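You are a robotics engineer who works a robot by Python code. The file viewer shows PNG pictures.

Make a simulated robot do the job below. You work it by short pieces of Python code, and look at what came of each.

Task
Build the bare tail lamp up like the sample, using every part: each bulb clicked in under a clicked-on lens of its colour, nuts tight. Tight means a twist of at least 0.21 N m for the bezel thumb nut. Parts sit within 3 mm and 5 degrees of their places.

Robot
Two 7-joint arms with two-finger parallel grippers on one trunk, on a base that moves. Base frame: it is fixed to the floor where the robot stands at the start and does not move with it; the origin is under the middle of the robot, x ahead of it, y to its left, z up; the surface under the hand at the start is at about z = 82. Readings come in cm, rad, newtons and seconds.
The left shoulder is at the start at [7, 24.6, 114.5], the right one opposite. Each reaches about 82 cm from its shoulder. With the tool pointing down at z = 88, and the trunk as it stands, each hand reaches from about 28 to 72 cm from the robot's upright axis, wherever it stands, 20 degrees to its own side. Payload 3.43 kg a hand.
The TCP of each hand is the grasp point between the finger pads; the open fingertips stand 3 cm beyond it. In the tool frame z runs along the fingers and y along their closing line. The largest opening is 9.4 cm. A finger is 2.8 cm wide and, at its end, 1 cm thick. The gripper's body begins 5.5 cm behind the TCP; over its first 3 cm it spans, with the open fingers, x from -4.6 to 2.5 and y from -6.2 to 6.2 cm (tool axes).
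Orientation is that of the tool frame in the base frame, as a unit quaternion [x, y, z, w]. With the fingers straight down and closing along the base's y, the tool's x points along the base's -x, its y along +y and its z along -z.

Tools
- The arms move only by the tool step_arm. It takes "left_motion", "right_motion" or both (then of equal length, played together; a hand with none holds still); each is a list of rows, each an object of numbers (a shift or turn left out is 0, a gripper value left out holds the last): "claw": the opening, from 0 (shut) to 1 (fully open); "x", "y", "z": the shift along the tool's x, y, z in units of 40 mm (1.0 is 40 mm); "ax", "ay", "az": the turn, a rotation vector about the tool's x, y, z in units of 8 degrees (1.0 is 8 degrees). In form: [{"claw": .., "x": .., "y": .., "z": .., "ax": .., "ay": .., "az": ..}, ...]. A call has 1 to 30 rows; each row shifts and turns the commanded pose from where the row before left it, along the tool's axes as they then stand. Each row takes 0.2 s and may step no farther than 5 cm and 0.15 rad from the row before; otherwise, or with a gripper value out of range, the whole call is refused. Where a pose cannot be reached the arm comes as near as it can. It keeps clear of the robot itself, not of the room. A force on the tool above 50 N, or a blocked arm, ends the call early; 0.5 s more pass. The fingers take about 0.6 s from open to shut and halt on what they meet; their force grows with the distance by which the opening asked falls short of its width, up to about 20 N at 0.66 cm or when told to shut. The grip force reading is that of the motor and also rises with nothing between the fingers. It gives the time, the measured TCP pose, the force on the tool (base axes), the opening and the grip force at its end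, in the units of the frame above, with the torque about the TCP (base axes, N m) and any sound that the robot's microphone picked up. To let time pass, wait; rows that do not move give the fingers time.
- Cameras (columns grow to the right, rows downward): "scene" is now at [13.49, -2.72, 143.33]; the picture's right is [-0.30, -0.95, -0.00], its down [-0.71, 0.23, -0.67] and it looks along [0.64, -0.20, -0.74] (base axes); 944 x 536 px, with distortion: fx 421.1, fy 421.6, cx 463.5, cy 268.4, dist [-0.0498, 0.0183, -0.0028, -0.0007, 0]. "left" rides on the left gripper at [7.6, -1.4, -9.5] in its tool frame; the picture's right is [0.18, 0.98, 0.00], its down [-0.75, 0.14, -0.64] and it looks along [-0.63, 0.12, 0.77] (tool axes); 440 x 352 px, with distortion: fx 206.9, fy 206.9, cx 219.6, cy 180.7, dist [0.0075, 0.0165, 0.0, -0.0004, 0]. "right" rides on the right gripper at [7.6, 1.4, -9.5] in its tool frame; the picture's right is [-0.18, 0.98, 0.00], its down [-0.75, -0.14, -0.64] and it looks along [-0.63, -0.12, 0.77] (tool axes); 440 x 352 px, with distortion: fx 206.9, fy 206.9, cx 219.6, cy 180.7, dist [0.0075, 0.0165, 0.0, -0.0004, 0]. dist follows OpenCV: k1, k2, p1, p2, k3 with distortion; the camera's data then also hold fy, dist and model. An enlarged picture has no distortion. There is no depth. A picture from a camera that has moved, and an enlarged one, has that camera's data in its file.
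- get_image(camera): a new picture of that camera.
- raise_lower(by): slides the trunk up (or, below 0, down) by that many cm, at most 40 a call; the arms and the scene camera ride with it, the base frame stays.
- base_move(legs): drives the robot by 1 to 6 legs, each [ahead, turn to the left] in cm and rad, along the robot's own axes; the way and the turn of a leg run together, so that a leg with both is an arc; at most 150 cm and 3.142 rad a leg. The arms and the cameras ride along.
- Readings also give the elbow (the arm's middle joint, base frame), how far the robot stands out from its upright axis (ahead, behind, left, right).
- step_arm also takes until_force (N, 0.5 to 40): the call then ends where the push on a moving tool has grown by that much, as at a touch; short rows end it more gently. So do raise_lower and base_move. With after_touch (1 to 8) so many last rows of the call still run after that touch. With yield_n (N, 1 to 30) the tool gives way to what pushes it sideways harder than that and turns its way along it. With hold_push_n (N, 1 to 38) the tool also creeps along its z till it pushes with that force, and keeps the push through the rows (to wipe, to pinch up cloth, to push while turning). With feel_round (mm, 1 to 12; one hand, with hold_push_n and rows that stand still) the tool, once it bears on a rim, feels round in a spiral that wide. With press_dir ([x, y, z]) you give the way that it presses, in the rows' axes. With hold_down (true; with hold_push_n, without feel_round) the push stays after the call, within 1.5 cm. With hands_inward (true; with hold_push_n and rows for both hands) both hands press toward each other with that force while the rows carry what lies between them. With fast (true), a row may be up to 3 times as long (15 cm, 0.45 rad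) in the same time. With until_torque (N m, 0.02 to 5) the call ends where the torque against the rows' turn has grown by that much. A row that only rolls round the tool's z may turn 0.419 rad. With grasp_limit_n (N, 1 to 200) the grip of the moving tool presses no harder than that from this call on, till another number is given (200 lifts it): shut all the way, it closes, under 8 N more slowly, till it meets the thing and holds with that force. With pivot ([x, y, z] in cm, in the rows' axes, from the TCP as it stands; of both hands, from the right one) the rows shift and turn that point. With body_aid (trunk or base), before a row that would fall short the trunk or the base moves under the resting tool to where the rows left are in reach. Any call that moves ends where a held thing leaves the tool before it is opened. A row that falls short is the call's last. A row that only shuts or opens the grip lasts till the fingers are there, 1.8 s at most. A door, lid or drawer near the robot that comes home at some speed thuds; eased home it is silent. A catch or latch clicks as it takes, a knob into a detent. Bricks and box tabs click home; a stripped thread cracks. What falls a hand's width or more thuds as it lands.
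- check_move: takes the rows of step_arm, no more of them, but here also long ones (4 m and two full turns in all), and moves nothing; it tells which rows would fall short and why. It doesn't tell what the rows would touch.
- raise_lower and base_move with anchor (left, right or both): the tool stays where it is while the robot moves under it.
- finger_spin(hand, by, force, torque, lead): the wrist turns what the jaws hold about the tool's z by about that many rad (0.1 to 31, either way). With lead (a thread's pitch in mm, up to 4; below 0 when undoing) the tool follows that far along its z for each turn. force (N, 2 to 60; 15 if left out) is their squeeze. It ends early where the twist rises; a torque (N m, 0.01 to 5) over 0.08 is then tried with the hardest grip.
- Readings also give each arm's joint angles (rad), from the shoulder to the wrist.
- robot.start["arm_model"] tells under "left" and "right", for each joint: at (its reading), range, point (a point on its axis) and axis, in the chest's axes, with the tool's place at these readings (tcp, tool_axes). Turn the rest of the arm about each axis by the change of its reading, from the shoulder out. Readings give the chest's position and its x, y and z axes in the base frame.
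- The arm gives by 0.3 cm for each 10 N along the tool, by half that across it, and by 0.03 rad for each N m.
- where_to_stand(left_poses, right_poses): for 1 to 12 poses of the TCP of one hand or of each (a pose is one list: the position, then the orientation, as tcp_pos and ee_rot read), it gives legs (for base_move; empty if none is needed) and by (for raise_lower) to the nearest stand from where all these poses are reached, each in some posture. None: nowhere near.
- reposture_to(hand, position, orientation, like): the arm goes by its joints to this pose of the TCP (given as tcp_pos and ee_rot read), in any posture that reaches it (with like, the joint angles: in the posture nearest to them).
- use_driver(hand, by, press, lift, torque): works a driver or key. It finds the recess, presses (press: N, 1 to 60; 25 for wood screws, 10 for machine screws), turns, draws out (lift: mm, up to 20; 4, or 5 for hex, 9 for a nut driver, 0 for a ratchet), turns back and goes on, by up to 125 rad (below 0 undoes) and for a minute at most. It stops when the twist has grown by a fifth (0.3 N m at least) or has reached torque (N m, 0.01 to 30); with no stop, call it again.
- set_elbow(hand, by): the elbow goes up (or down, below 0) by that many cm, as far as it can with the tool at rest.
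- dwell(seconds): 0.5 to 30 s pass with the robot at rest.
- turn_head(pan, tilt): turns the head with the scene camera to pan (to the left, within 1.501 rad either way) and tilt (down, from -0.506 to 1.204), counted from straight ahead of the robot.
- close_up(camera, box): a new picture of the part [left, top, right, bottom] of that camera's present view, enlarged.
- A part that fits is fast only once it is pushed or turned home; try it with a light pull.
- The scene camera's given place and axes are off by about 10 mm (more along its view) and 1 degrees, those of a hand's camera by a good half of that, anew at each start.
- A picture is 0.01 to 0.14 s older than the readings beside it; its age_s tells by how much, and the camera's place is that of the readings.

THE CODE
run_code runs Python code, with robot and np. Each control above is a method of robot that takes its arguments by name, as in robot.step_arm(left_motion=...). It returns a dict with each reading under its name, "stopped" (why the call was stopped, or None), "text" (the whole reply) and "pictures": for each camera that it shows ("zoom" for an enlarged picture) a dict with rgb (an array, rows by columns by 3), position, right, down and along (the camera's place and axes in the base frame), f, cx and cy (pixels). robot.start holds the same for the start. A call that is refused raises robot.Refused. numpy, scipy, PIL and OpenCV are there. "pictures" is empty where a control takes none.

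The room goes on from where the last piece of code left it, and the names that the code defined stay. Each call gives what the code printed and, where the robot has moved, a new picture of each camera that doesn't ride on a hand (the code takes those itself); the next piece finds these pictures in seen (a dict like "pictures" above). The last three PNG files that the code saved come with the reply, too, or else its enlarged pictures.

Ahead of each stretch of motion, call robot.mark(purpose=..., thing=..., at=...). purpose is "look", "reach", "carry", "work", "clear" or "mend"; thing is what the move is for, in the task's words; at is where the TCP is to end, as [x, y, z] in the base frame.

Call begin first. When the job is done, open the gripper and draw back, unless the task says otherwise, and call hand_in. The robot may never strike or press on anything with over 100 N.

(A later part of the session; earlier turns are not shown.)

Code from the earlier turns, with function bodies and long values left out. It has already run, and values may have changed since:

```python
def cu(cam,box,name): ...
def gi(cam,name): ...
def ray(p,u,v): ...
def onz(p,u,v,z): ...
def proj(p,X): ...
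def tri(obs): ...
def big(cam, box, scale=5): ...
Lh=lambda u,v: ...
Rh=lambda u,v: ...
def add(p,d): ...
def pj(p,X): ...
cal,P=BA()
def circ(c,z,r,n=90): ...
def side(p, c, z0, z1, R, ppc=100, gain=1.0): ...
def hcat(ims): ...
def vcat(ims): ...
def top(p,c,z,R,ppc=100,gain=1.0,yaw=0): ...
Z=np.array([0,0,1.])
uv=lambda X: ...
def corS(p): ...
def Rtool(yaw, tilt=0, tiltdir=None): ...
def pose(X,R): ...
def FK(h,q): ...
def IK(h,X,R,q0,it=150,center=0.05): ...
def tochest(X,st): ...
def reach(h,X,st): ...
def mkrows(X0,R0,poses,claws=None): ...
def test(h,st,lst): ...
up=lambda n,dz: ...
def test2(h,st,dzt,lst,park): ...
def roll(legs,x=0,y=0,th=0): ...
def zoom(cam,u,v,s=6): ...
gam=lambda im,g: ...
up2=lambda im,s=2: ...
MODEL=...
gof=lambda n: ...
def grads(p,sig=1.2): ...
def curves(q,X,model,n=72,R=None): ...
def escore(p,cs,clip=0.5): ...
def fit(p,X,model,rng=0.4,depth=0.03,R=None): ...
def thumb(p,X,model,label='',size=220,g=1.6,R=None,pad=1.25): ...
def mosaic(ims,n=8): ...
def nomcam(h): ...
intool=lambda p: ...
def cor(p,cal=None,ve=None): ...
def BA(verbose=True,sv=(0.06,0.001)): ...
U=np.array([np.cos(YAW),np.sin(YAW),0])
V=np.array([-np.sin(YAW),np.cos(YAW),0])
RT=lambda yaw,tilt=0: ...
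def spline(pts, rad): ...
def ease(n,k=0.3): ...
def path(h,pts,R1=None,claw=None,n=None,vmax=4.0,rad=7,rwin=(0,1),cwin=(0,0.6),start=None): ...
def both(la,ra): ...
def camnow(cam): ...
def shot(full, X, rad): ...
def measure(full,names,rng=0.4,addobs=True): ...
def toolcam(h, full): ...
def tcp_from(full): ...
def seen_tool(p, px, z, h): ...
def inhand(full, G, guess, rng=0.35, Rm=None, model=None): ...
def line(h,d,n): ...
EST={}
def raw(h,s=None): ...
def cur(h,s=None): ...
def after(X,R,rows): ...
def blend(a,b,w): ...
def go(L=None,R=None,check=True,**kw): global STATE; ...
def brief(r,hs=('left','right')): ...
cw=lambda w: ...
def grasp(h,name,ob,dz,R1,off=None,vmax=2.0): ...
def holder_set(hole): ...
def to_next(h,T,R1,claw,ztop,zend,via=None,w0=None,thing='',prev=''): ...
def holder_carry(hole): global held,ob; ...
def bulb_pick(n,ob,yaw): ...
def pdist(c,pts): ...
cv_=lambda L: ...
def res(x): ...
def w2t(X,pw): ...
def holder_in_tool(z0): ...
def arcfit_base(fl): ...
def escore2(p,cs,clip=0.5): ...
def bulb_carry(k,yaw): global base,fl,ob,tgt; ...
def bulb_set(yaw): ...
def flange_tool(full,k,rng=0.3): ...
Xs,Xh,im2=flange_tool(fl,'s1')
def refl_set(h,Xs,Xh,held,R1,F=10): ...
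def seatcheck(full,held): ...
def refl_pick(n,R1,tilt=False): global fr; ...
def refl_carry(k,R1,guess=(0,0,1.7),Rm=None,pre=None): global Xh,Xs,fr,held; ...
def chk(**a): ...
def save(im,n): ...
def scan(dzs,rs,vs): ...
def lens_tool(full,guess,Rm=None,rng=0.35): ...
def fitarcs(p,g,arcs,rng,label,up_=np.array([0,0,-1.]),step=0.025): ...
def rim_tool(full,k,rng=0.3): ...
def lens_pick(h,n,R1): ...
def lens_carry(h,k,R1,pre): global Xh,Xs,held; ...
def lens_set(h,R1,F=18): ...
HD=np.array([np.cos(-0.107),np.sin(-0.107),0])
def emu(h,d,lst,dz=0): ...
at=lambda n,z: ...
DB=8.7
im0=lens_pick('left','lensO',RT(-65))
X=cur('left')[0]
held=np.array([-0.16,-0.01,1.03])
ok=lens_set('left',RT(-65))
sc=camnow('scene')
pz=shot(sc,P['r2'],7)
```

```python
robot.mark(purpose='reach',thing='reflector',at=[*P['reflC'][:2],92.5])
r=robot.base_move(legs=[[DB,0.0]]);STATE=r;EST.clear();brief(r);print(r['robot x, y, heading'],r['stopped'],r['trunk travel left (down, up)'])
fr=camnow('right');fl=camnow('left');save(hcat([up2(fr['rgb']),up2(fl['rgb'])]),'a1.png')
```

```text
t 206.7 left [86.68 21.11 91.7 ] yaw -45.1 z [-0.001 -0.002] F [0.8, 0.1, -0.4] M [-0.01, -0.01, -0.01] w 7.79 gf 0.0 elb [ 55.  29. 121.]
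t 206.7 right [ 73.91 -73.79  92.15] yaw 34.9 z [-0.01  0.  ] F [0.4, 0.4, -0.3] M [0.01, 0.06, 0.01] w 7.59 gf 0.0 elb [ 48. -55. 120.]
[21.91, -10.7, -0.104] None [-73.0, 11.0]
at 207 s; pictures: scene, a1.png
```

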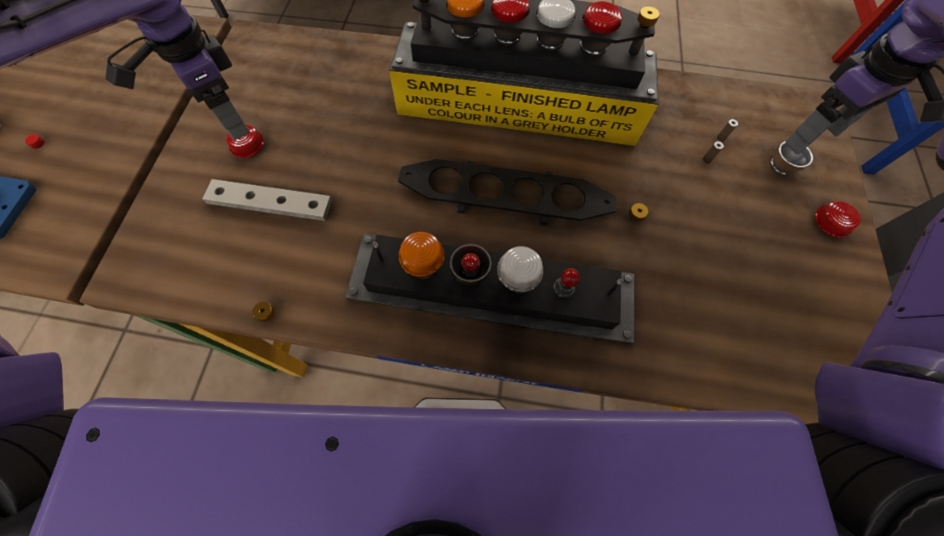

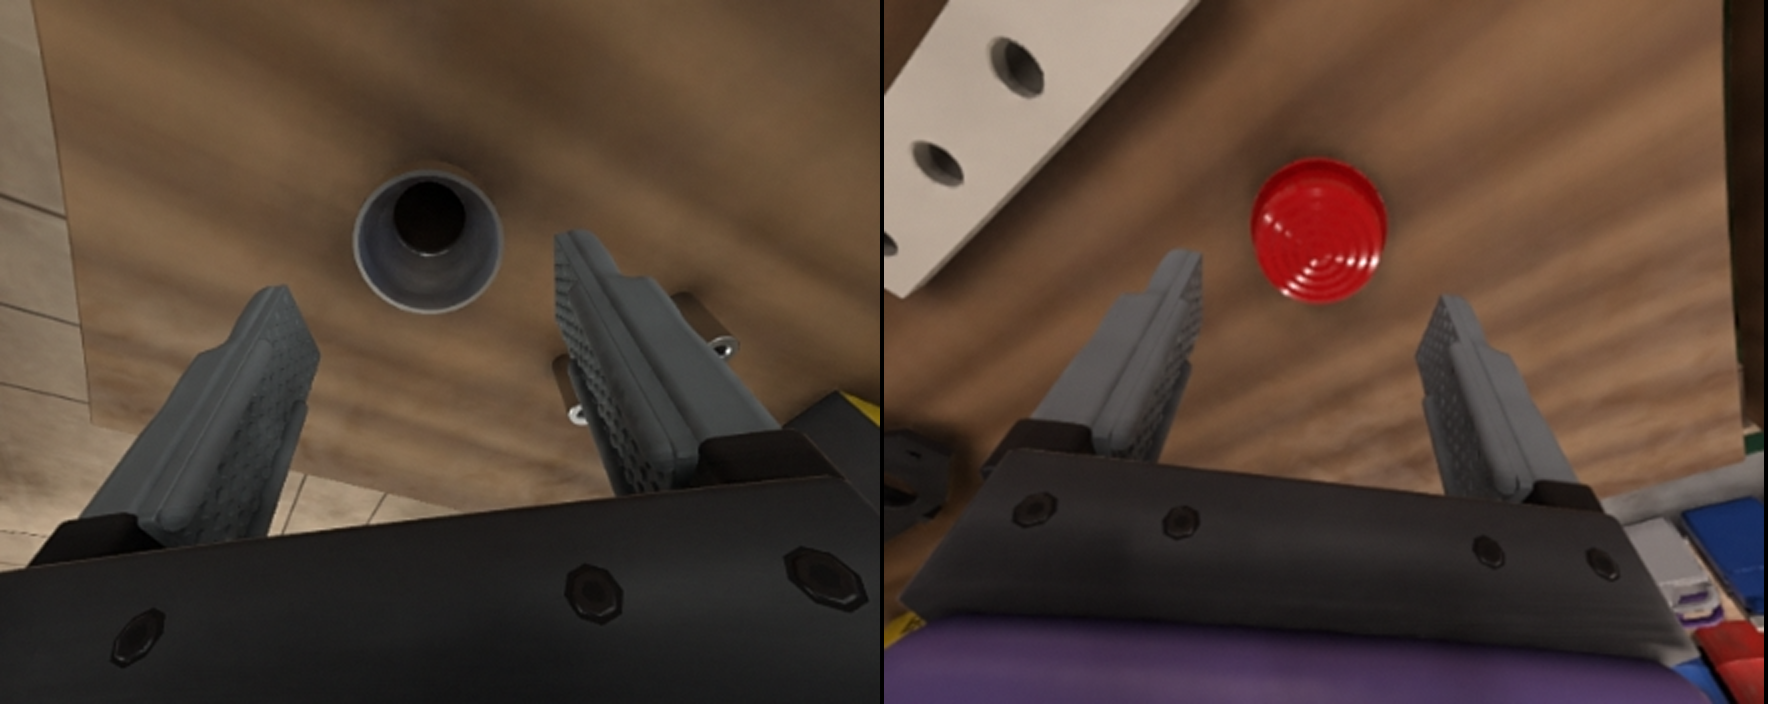

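```python
refl_pick('reflC',RT(35))
X=cur('right')[0]
refl_carry('s4',RT(62),pre=[X+[0,0,5]-0.5*U,np.r_[X[:2],99]-U*5+V*3,np.r_[P['studR'][:2],100.3]+U*5-V*2])
```

```text
v061r reflC dxy [-0.026  0.006] depth -0.000 sc 1.16
t 209.0 right [ 73.54 -73.59  87.44] yaw 35.0 z [ 0.002 -0.002] F [-1.4, -0.4, 0.8] M [0.03, 0.0, 0.06] w 5.53 gf 19.7 elb [ 48. -55. 118.]
t 214.6 right [ 53.01 -29.11  98.95] yaw 61.7 z [0. 0.] F [-0.2, 0.2, -0.3] M [0.01, 0.0, 0.02] w 5.53 gf 19.9 elb [ 38. -57. 131.]
  in hand: by size [-0.28  -0.005  1.883] by height [-0.154  0.025  1.7  ] sc 0.90
  flange: guess [-0.02  -0.041 11.388] by size [-0.093 -0.183 11.302] by height [-0.122 -0.191 11.388] sc 1.64
at 215 s; pictures: scene, a1.png
```

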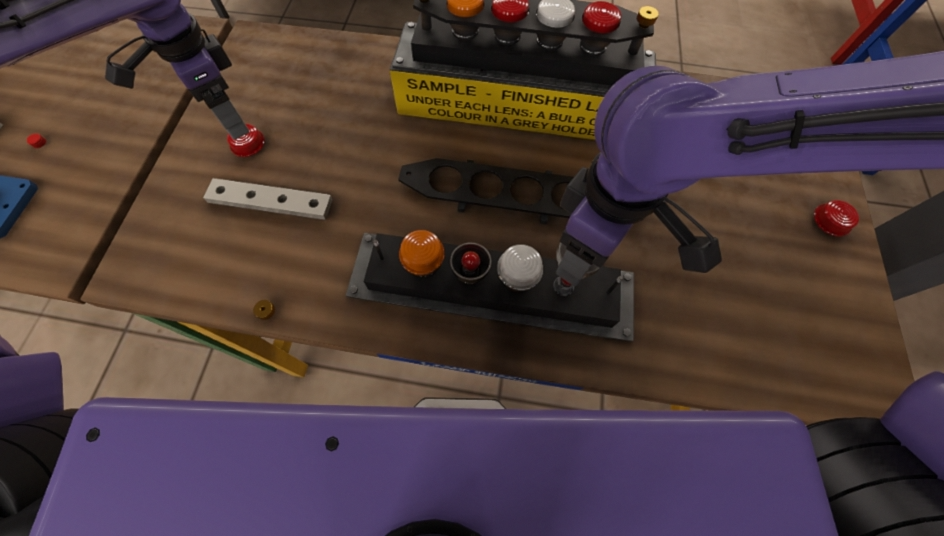

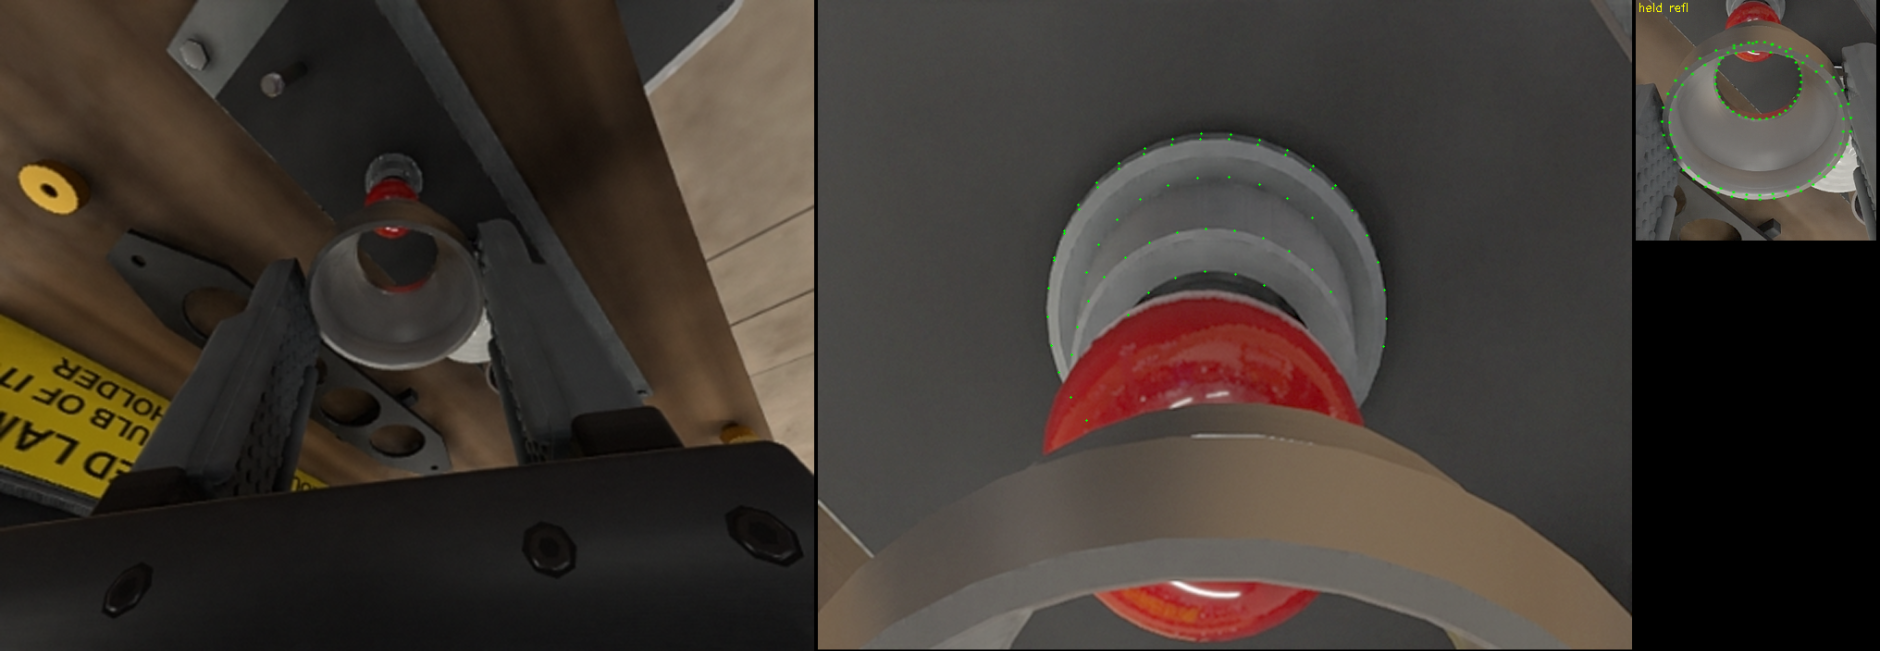

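```python
r=refl_set('right',Xs+[0.01,0.01,0],Xs+[0.01,0.01,0],held,RT(62))
fr=camnow('right');held2,Xz,im,pin=inhand(fr,'refl',held)
save(hcat([up2(fr['rgb']),seatcheck(fr,held2)]),'a1.png')
```

```text
t 216.0 right [ 52.97 -29.3   92.26] yaw 62.1 z [ 0.005 -0.002] F [0.2, 0.3, -0.3] M [0.01, 0.01, -0.01] w 5.53 gf 20.1 elb [ 42. -56. 129.]
t 217.6 right [ 52.92 -29.28  91.4 ] yaw 62.1 z [ 0.006 -0.004] F [0.1, -0.4, 1.0] M [-0.01, -0.03, -0.02] w 5.53 gf 19.9 elb [ 42. -56. 129.]
  >> ["stopped in row 5 (right hand): the force on the tool changed by as much as was asked; the commanded pose now lies on the row's line, as far along as the tool got"]
above seat 0.04967970795408405
  in hand: by size [-0.281  0.003  1.867] by height [-0.292  0.     1.883] sc 0.96
at 218 s; pictures: scene, a1.png
```

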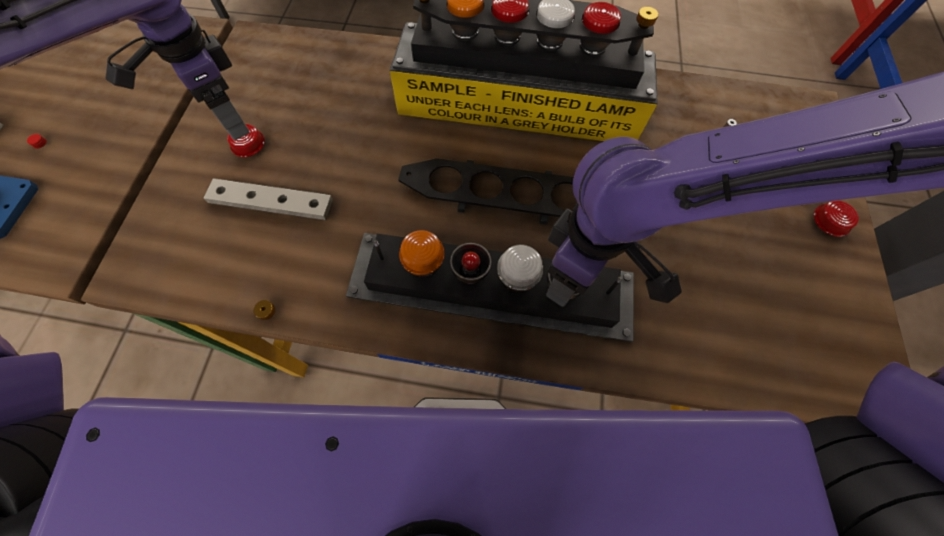

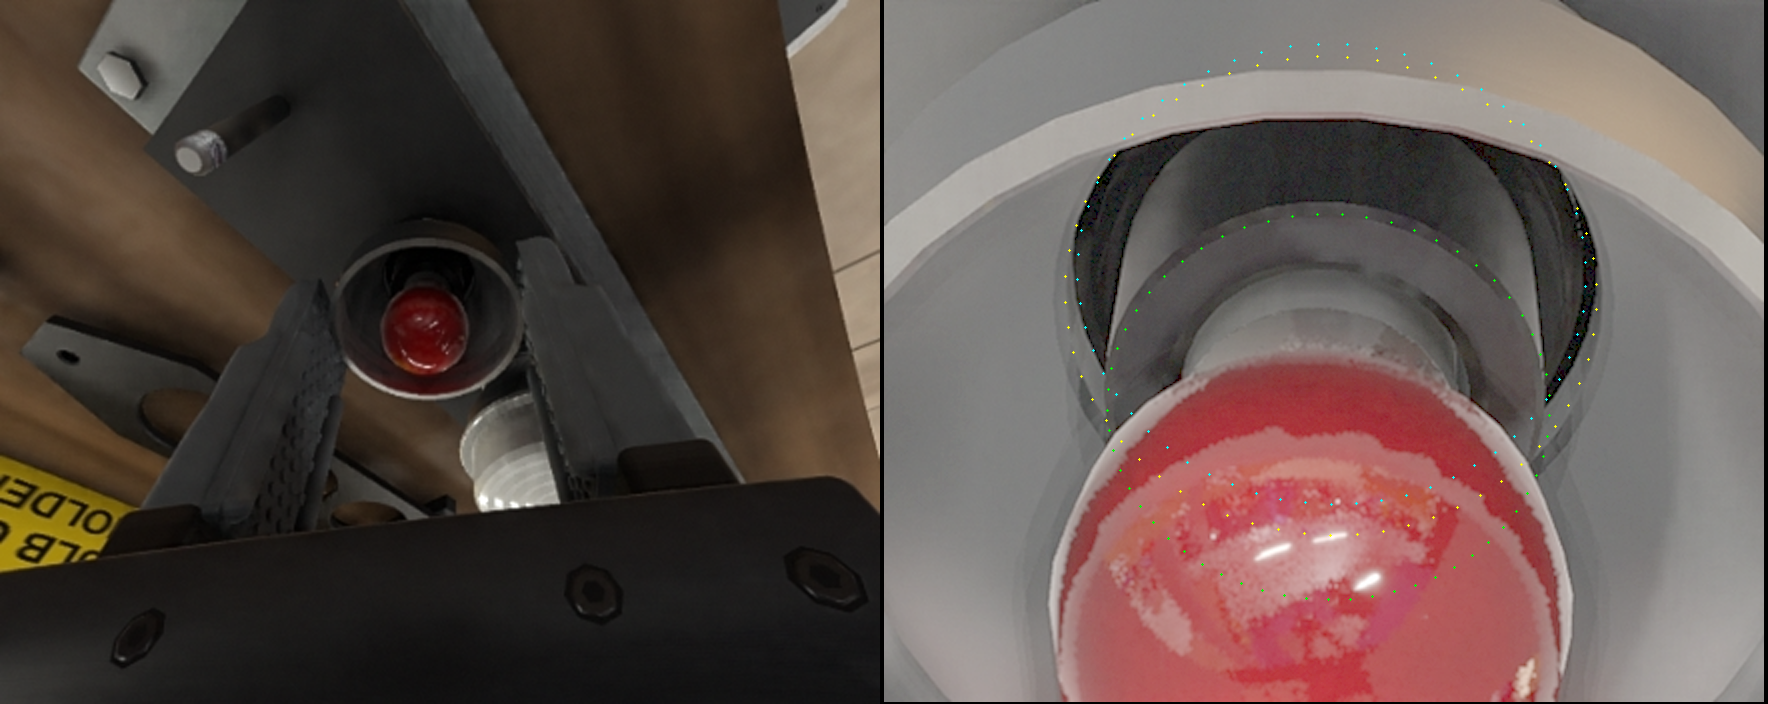

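```python
to_next('right',P['lensR2'],RT(55),7.8,98,92,thing='lens',prev='reflector')
im0=lens_pick('right','lensR2',RT(55));save(im0,'a2.png')
X=cur('right')[0]
lens_carry('right','r4',RT(62),[X+[0,0,5],np.r_[X[:2],98.5]-U*2+V*6,np.r_[P['studR'][:2],100]+U*5-V*2])
```

```text
t 218.1 right [ 52.93 -29.27  91.39] yaw 62.1 z [ 0.006 -0.004] F [-0.4, -0.6, -0.2] M [-0.01, 0.0, -0.02] w 7.8 gf 0.1 elb [ 42. -56. 129.]
t 222.7 right [ 61.79 -77.71  91.82] yaw 55.2 z [-0.003  0.008] F [0.5, -0.4, 0.0] M [0.01, 0.01, -0.02] w 7.8 gf 0.0 elb [ 33. -64. 119.]
  lens: guess [-0.025  0.045  6.848] by size [-0.12  -0.107  7.027] by height [-0.041 -0.086  6.848] sc 1.43
t 224.9 right [ 61.87 -77.55  85.84] yaw 55.0 z [-0.001 -0.003] F [0.1, -1.2, 0.6] M [0.04, -0.04, 0.03] w 5.27 gf 19.9 elb [ 35. -63. 118.]
t 229.4 right [ 53.14 -29.25  99.14] yaw 61.8 z [-0.004 -0.002] F [-0.3, 0.0, 0.4] M [0.01, 0.02, 0.02] w 5.27 gf 20.4 elb [ 39. -57. 131.]
  lens: guess [0. 0. 1.] by size [-0.034 -0.031  0.954] by height [-0.068 -0.04   1.   ] sc 1.42
  rim: guess [-0.023  0.025  9.506] by size [-0.14   0.146  9.518] by height [-0.136  0.147  9.506] sc 1.87
at 229 s; pictures: scene, a2.png, a1.png
```

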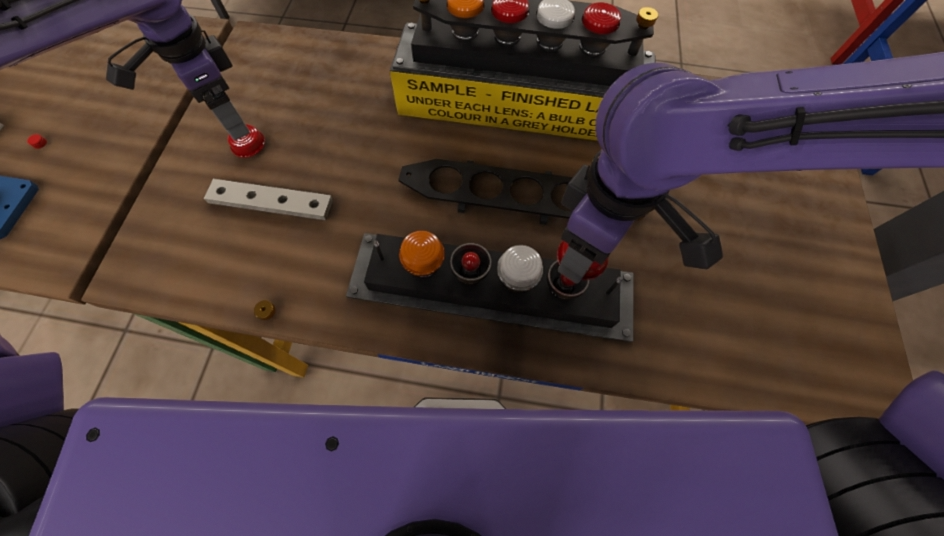

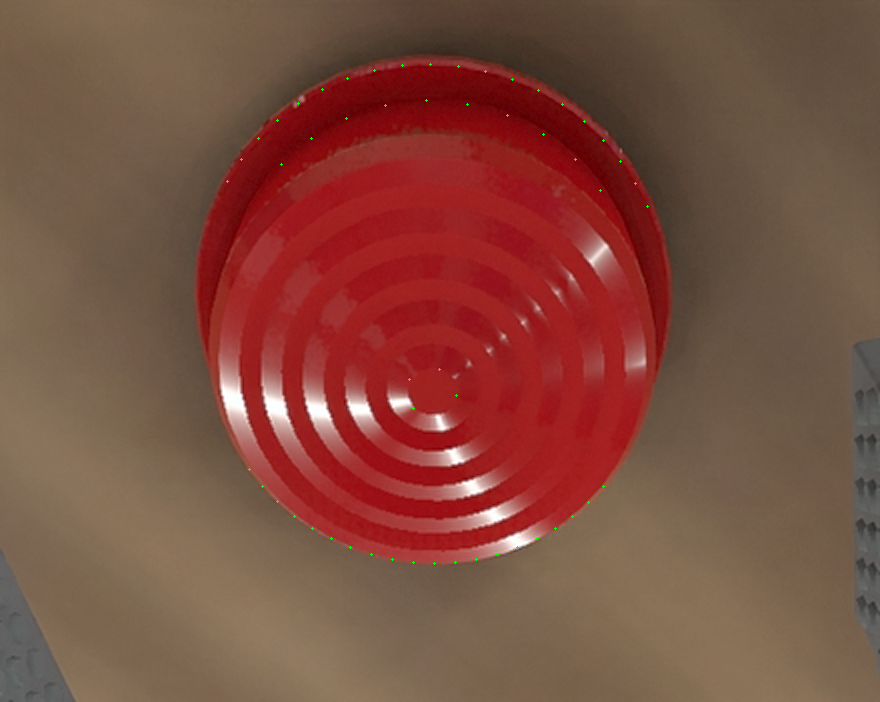

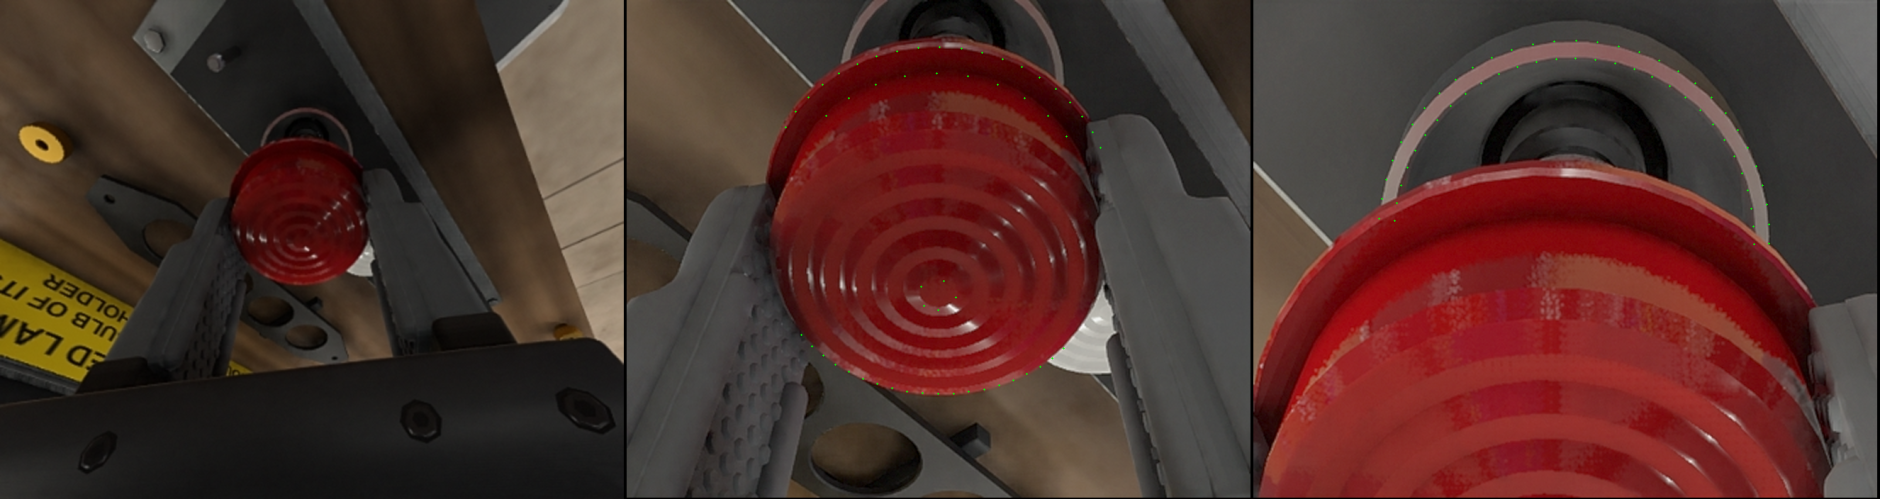

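```python
held=np.array([0.01,-0.015,0.88])
ok=lens_set('right',RT(62));print(ok)
assert ok
to_next('right',P['spA'],RT(10),3.6,98.5,92,w0=7.6,thing='spacer',prev='lens')
fr=camnow('right');i1,oR=measure(fr,['spA','spB'],addobs=False)
save(hcat([up2(fr['rgb']),vcat(i1)]),'a1.png')
```

```text
t 230.7 right [ 53.22 -28.83  93.75] yaw 62.1 z [0.    0.004] F [-0.4, -0.2, -0.3] M [-0.03, 0.01, 0.0] w 5.27 gf 19.8 elb [ 41. -56. 129.]
t 232.8 right [ 53.16 -29.14  92.95] yaw 62.1 z [-0.001 -0.003] F [-2.9, -2.2, -0.2] M [-0.14, 0.02, 0.0] w 5.27 gf 19.9 elb [ 42. -56. 129.]
  >> ['heard: snap', "stopped in row 8 (right hand): the force on the tool changed by as much as was asked; the commanded pose now lies on the row's line, as far along as the tool got"]
above seat 0.10701071414879948
t 233.7 right [ 53.16 -29.14  92.95] yaw 62.1 z [-0.001 -0.003] F [-1.5, -3.8, -4.7] M [-0.16, -0.05, 0.01] w 5.27 gf 20.0 elb [ 42. -56. 128.]
True
t 235.2 right [ 53.18 -29.14  92.94] yaw 62.1 z [ 0.001 -0.002] F [0.3, 0.3, 0.2] M [0.01, 0.01, 0.03] w 7.57 gf 0.1 elb [ 42. -56. 128.]
t 239.0 right [ 76.38 -60.36  92.05] yaw 10.0 z [0.004 0.008] F [0.0, 0.4, -0.8] M [-0.03, 0.02, 0.01] w 3.56 gf 0.1 elb [ 44. -57. 122.]
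  v066r spA dxy [-0.109  0.165] depth 0.017 sc 0.78
  v066r spB dxy [0.183 0.315] depth -0.002 sc 0.26
at 239 s; pictures: scene, a1.png
```

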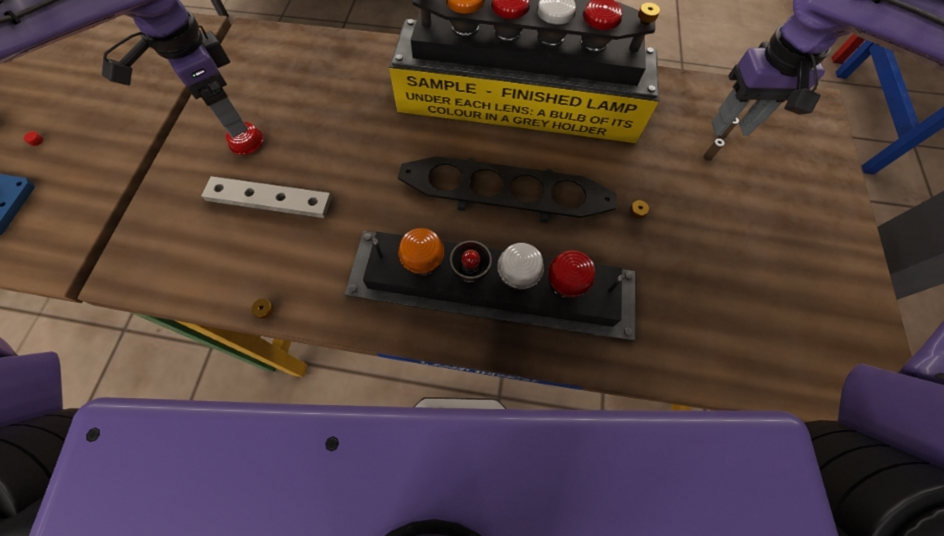

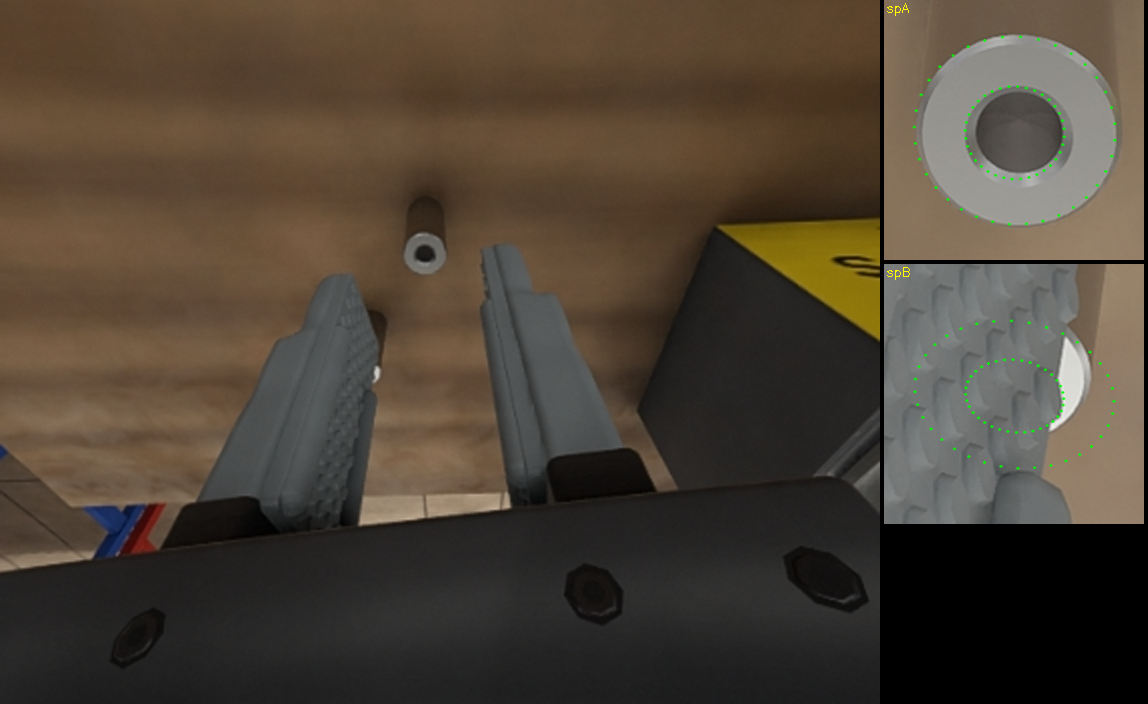

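```python
MODEL['sp']=[(0,0.75),(-0.05,0.795),(0,0.415),(-0.08,0.34)]
i1,oR=measure(fr,['spA'],addobs=False,rng=0.3)
def stud_tool(full,k,z=None):
    h=full['cam'];X,R=cur(h);g=R.T@(np.r_[P[k][:2],z or P[k][2]+0.08]-X);ft=intool(full);ft['view']=None
    p=intool(shot(ft,g,1.2));p['view']=None;q=cor(p)
    def arcs(X):
        t=np.radians(np.linspace(-178,178,40));return [pj(q,X+np.stack([r*np.cos(t),r*np.sin(t),0*t+dz],1)@R) for dz,r in[(0,0.215)]]
    Xs,Xh,im=fitarcs(p,g,arcs,0.3,'stud',R.T@Z,step=0.02)
    return Xh,im,p
robot.mark(purpose='reach',thing='spacer',at=[*P['spA'][:2],86.9])
r=grasp('right','spA',oR['spA'],1.05,RT(10))
assert 1.3<r['right_grip_width']<1.7
robot.mark(purpose='carry',thing='spacer',at=[*P['studR'][:2],91])
X=cur('right')[0];k='studR'
r=go(R=path('right',[X+[0,0,5],np.r_[X[:2],97]-U*6+V*3,np.r_[P[k][:2],99.5]+U*3,np.r_[P[k][:2],98.5]],R1=RT(62),rwin=(0.15,0.9),rad=6))
fr=camnow('right');held,Xz,im,pin=inhand(fr,'sp',[0,0,1.05])
Xh,im2,pst=stud_tool(fr,k)
save(hcat([up2(fr['rgb']),im2,vcat([im,i1[0]])]),'a1.png')
```

```text
v066r spA dxy [-0.071  0.189] depth 0.001 sc 0.98
t 240.6 right [ 76.25 -60.49  86.96] yaw 10.1 z [0. 0.] F [-0.7, 0.5, -0.4] M [0.01, 0.01, -0.04] w 1.47 gf 19.4 elb [ 46. -57. 119.]
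t 244.1 right [ 51.6  -35.27  98.53] yaw 62.0 z [0.001 0.003] F [-0.5, -0.9, -0.2] M [0.01, 0.04, -0.01] w 1.47 gf 19.5 elb [ 32. -62. 126.]
  in hand: by size [-0.056 -0.002  1.019] by height [-0.079 -0.007  1.05 ] sc 0.50
  stud: guess [0.049 0.016 7.074] by size [ 0.043 -0.1    7.076] by height [ 0.044 -0.1    7.074] sc 1.14
at 244 s; pictures: scene, a1.png
```

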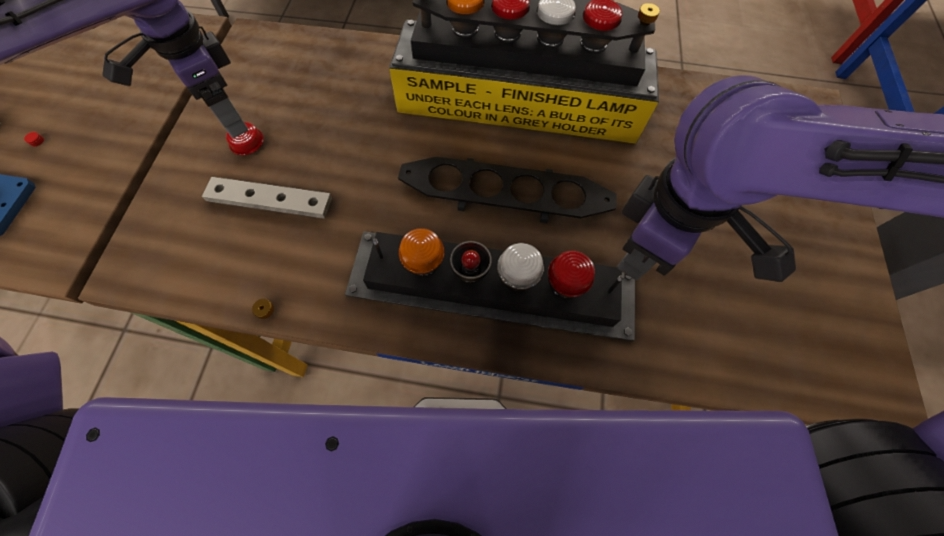

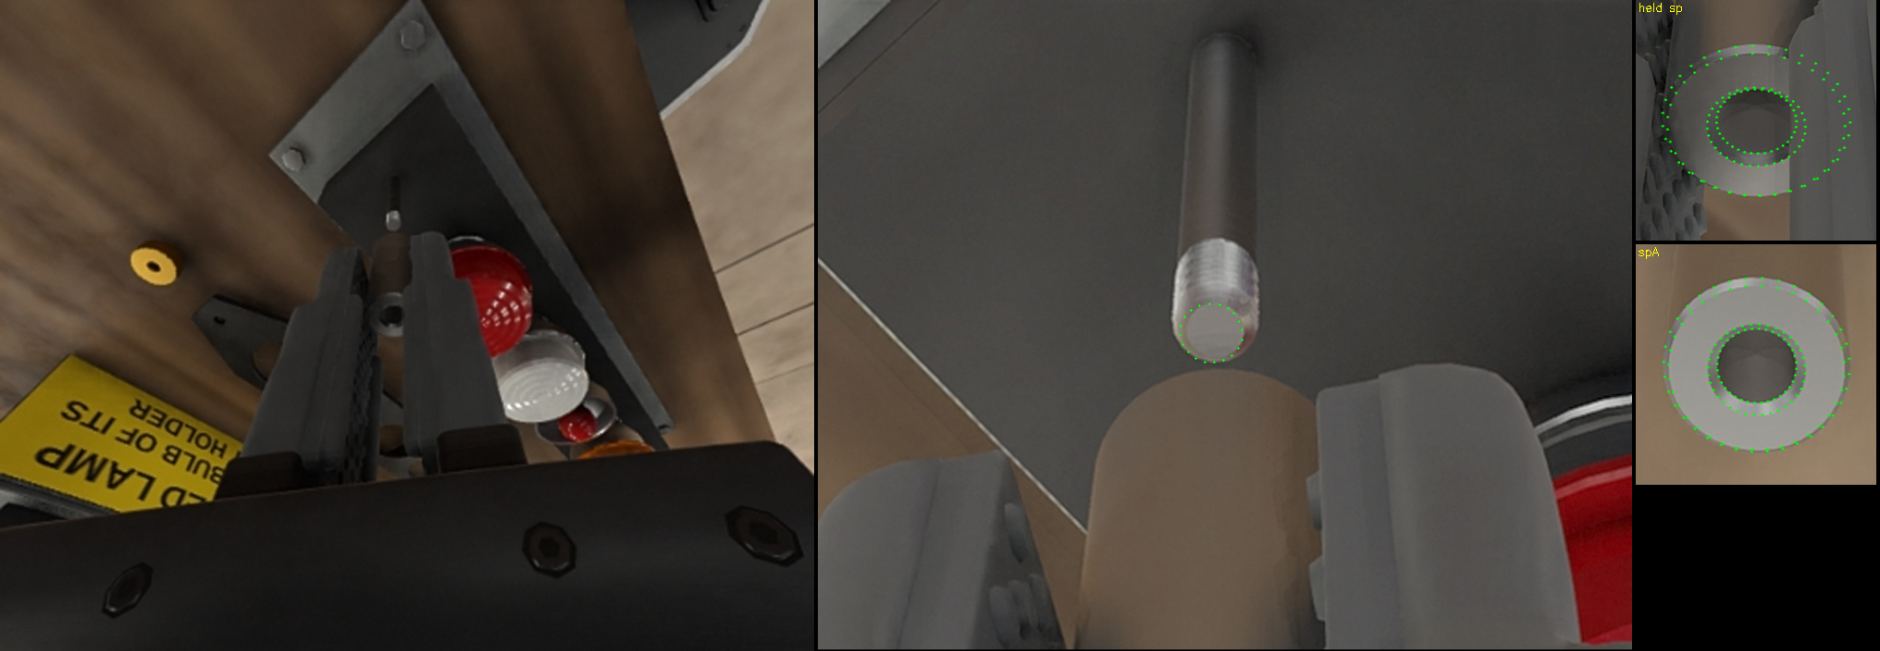

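```python
def spacer_set(Xst,held,R1):
    X,R=cur('right');T=X+R@Xst;G=T+[0,0,3.87]-R1@held;zs=G[2]-5.42
    go(R=path('right',[G+[0,0,1.0],G+[0,0,0.4]],R1=R1,vmax=1.2))
    robot.mark(purpose='work',thing='spacer',at=[G[0],G[1],zs])
    r=go(R=line('right',[0,0,-0.9],3)+line('right',[0,0,-4.4],9)+line('right',[0,0,-1.2],4),until_force=6)
    dz=r['right_tcp_pos'][2]-zs;print('above seat',dz);return dz
dz=spacer_set(np.array([0.055,-0.085,7.07]),np.array([-0.06,0,1.03]),RT(62))
fr=camnow('right');sc=camnow('scene');pz=shot(sc,P['studR']-[0,0,2],4)
save(hcat([up2(fr['rgb']),gam(pz['rgb'],1.5)]),'a1.png')
```

```text
t 245.0 right [ 51.55 -35.48  96.7 ] yaw 61.8 z [0.    0.004] F [-0.4, 0.6, -0.4] M [0.02, -0.02, -0.02] w 1.47 gf 19.6 elb [ 33. -62. 126.]
t 248.8 right [ 51.64 -35.29  90.97] yaw 61.8 z [0.001 0.003] F [0.0, -0.2, 0.5] M [0.01, -0.01, -0.03] w 1.47 gf 19.5 elb [ 36. -62. 124.]
  >> ["stopped in row 16 (right hand): the force on the tool changed by as much as was asked; the commanded pose now lies on the row's line, as far along as the tool got"]
above seat 0.04808830265385211
at 249 s; pictures: scene, a1.png
```

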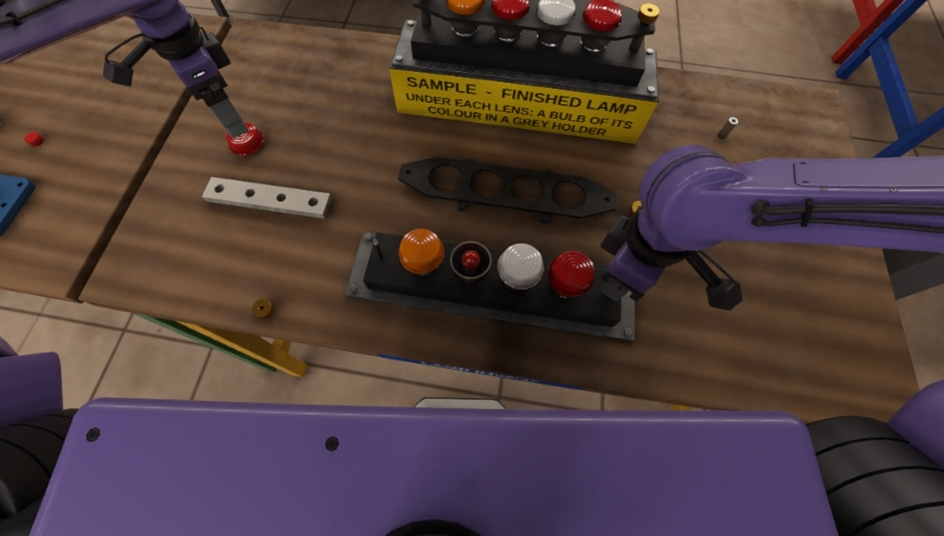

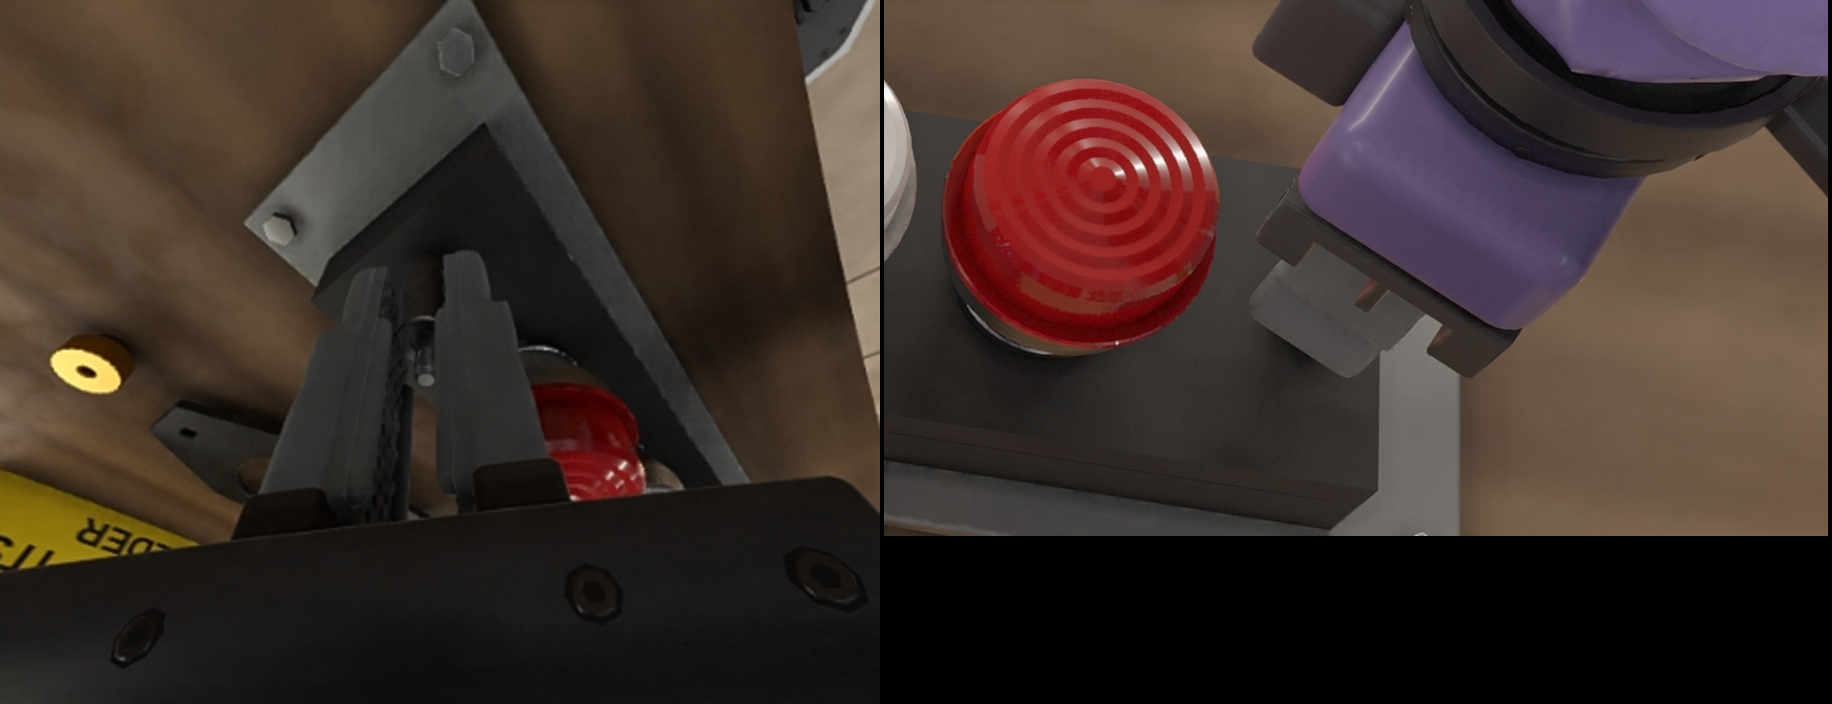

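```python
X0,R0=cur('right')
for t in[0,4,7]:
    print(t,chk(R=mkrows(X0,R0,[(X0+[0,0,6],R0),(at('spB',95),RT(-5,t)),(at('spB',92),RT(-5,t)),(at('spB',86.9),RT(-5,t)),(at('spB',93),RT(-5,t)),(at('spA',99)-4*U,RT(10,t)),(at('bzh4',100)-3*U,RT(30,t)),(at('studL',99.5),RT(58,t)),(at('studL',91),RT(58,t))])))
```

```text
0 every row is in reach
4 every row is in reach
7 every row is in reach
at 249 s; pictures: scene
```

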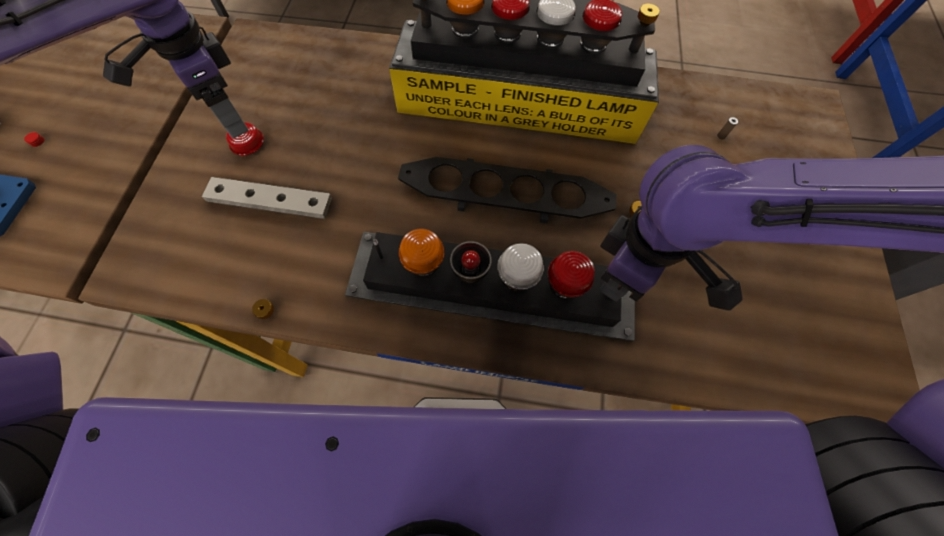

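```python
RB=RT(-5,4)
to_next('right',P['spB'],RB,3.6,97,91.5,w0=3.0,thing='spacer',prev='spacer')
fr=camnow('right');i1,oR=measure(fr,['spB'],addobs=False,rng=0.4)
assert np.abs(oR['spB'][2]-P['spB']).max()<0.4
robot.mark(purpose='reach',thing='spacer',at=[*P['spB'][:2],86.9])
r=grasp('right','spB',oR['spB'],1.05,RB)
assert 1.3<r['right_grip_width']<1.7
Rm=raw('right')[1].T;print(Rm[:,2])
fr=camnow('right');held,Xz,im,pin=inhand(fr,'sp',RB.T@[0,0,-1.05],Rm=Rm)
save(hcat([up2(fr['rgb']),vcat([im,i1[0]])]),'a1.png')
```

```text
t 249.3 right [ 51.64 -35.29  90.96] yaw 61.8 z [0.001 0.003] F [0.0, 0.0, -0.2] M [0.03, 0.0, -0.01] w 2.99 gf 0.2 elb [ 36. -61. 124.]
t 253.4 right [ 80.98 -64.81  91.39] yaw -4.8 z [ 0.065 -0.021] F [-0.1, 1.0, 0.2] M [-0.01, 0.02, 0.0] w 3.59 gf 0.0 elb [ 49. -54. 118.]
  v070r spB dxy [-0.031  0.036] depth -0.006 sc 1.06
t 255.0 right [ 80.92 -64.74  86.86] yaw -4.7 z [ 0.065 -0.023] F [0.0, -0.2, -0.3] M [-0.04, 0.0, 0.03] w 1.42 gf 19.9 elb [ 49. -53. 115.]
[-0.069 -0.001 -0.998]
  in hand: by size [0.085 0.007 0.86 ] by height [-0.052 -0.027  1.047] sc 0.86
at 255 s; pictures: scene, a1.png
```

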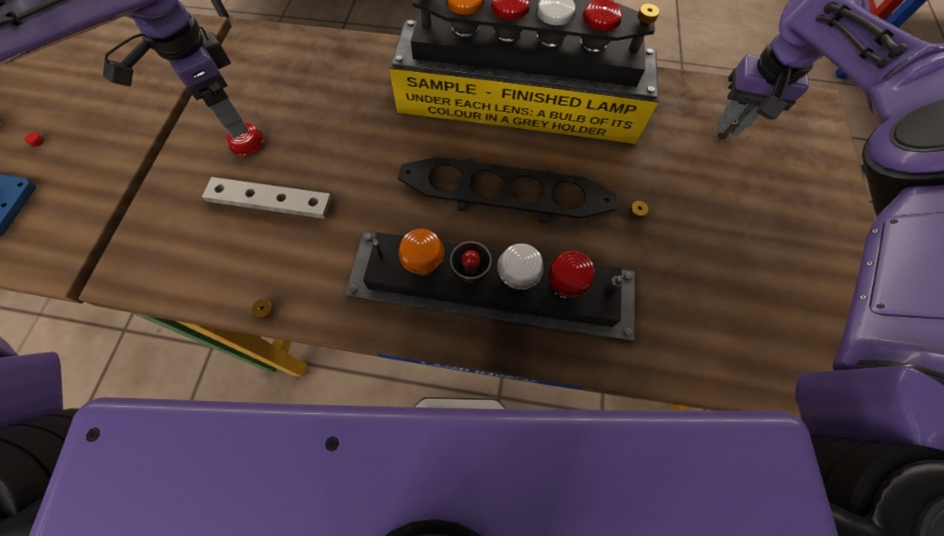

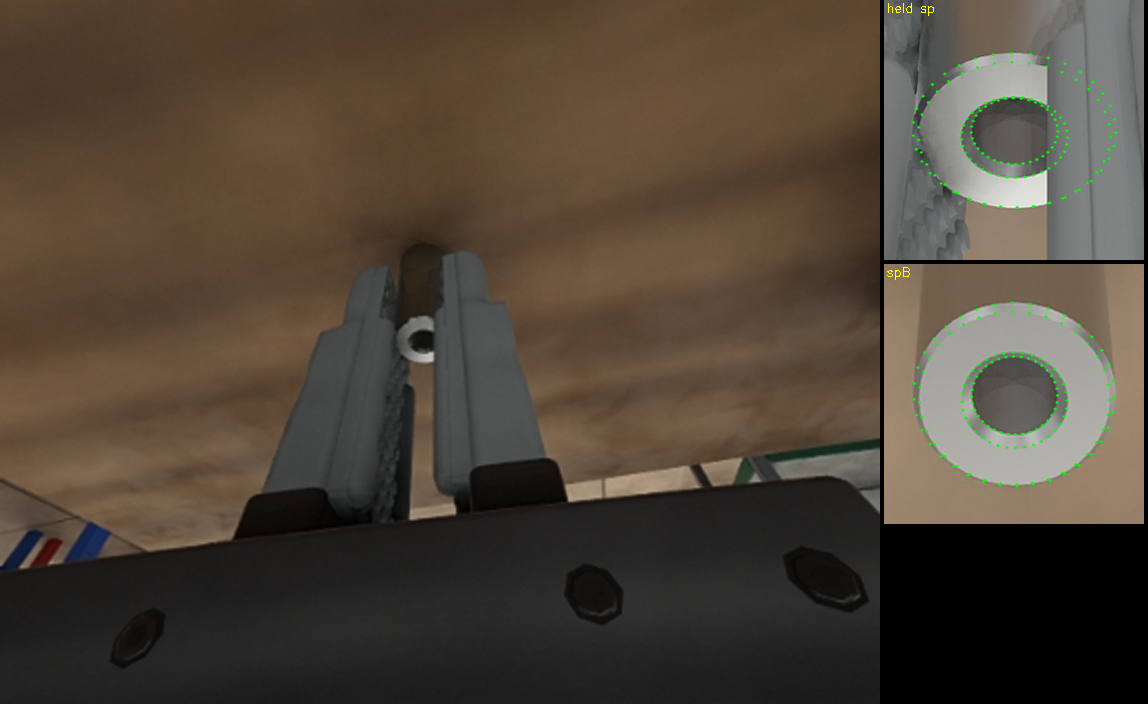

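```python
W=lambda u,v,z:u*U+v*V+z*Z
held=np.array([0.04,0,0.92]);RB2=RT(58,4);k='studL'
robot.mark(purpose='carry',thing='spacer',at=[*P[k][:2],91])
X=cur('right')[0]
r=go(R=path('right',[X+[0,0,4]-0.4*U,W(82,-37,97),W(66,-8,100),np.r_[P[k][:2],99.8],np.r_[P[k][:2],98.4]],R1=RB2,rwin=(0.15,0.9),rad=8))
fr=camnow('right');h2,Xz,im,pin=inhand(fr,'sp',held,Rm=Rm)
Xh,im2,pst=stud_tool(fr,k)
save(hcat([up2(fr['rgb']),im2,im]),'a1.png')
```

```text
t 260.5 right [59.71 -3.31 98.32] yaw 58.0 z [0.05  0.048] F [-0.4, -1.1, -0.4] M [0.0, -0.03, -0.02] w 1.42 gf 20.2 elb [ 50. -34. 131.]
  in hand: by size [0.065 0.001 0.886] by height [ 0.04  -0.005  0.92 ] sc 0.52
  stud: guess [ 0.5   -0.008  6.912] by size [ 0.837 -0.021  6.933] by height [ 0.855 -0.016  6.888] sc 1.06
at 261 s; pictures: scene, a1.png
```

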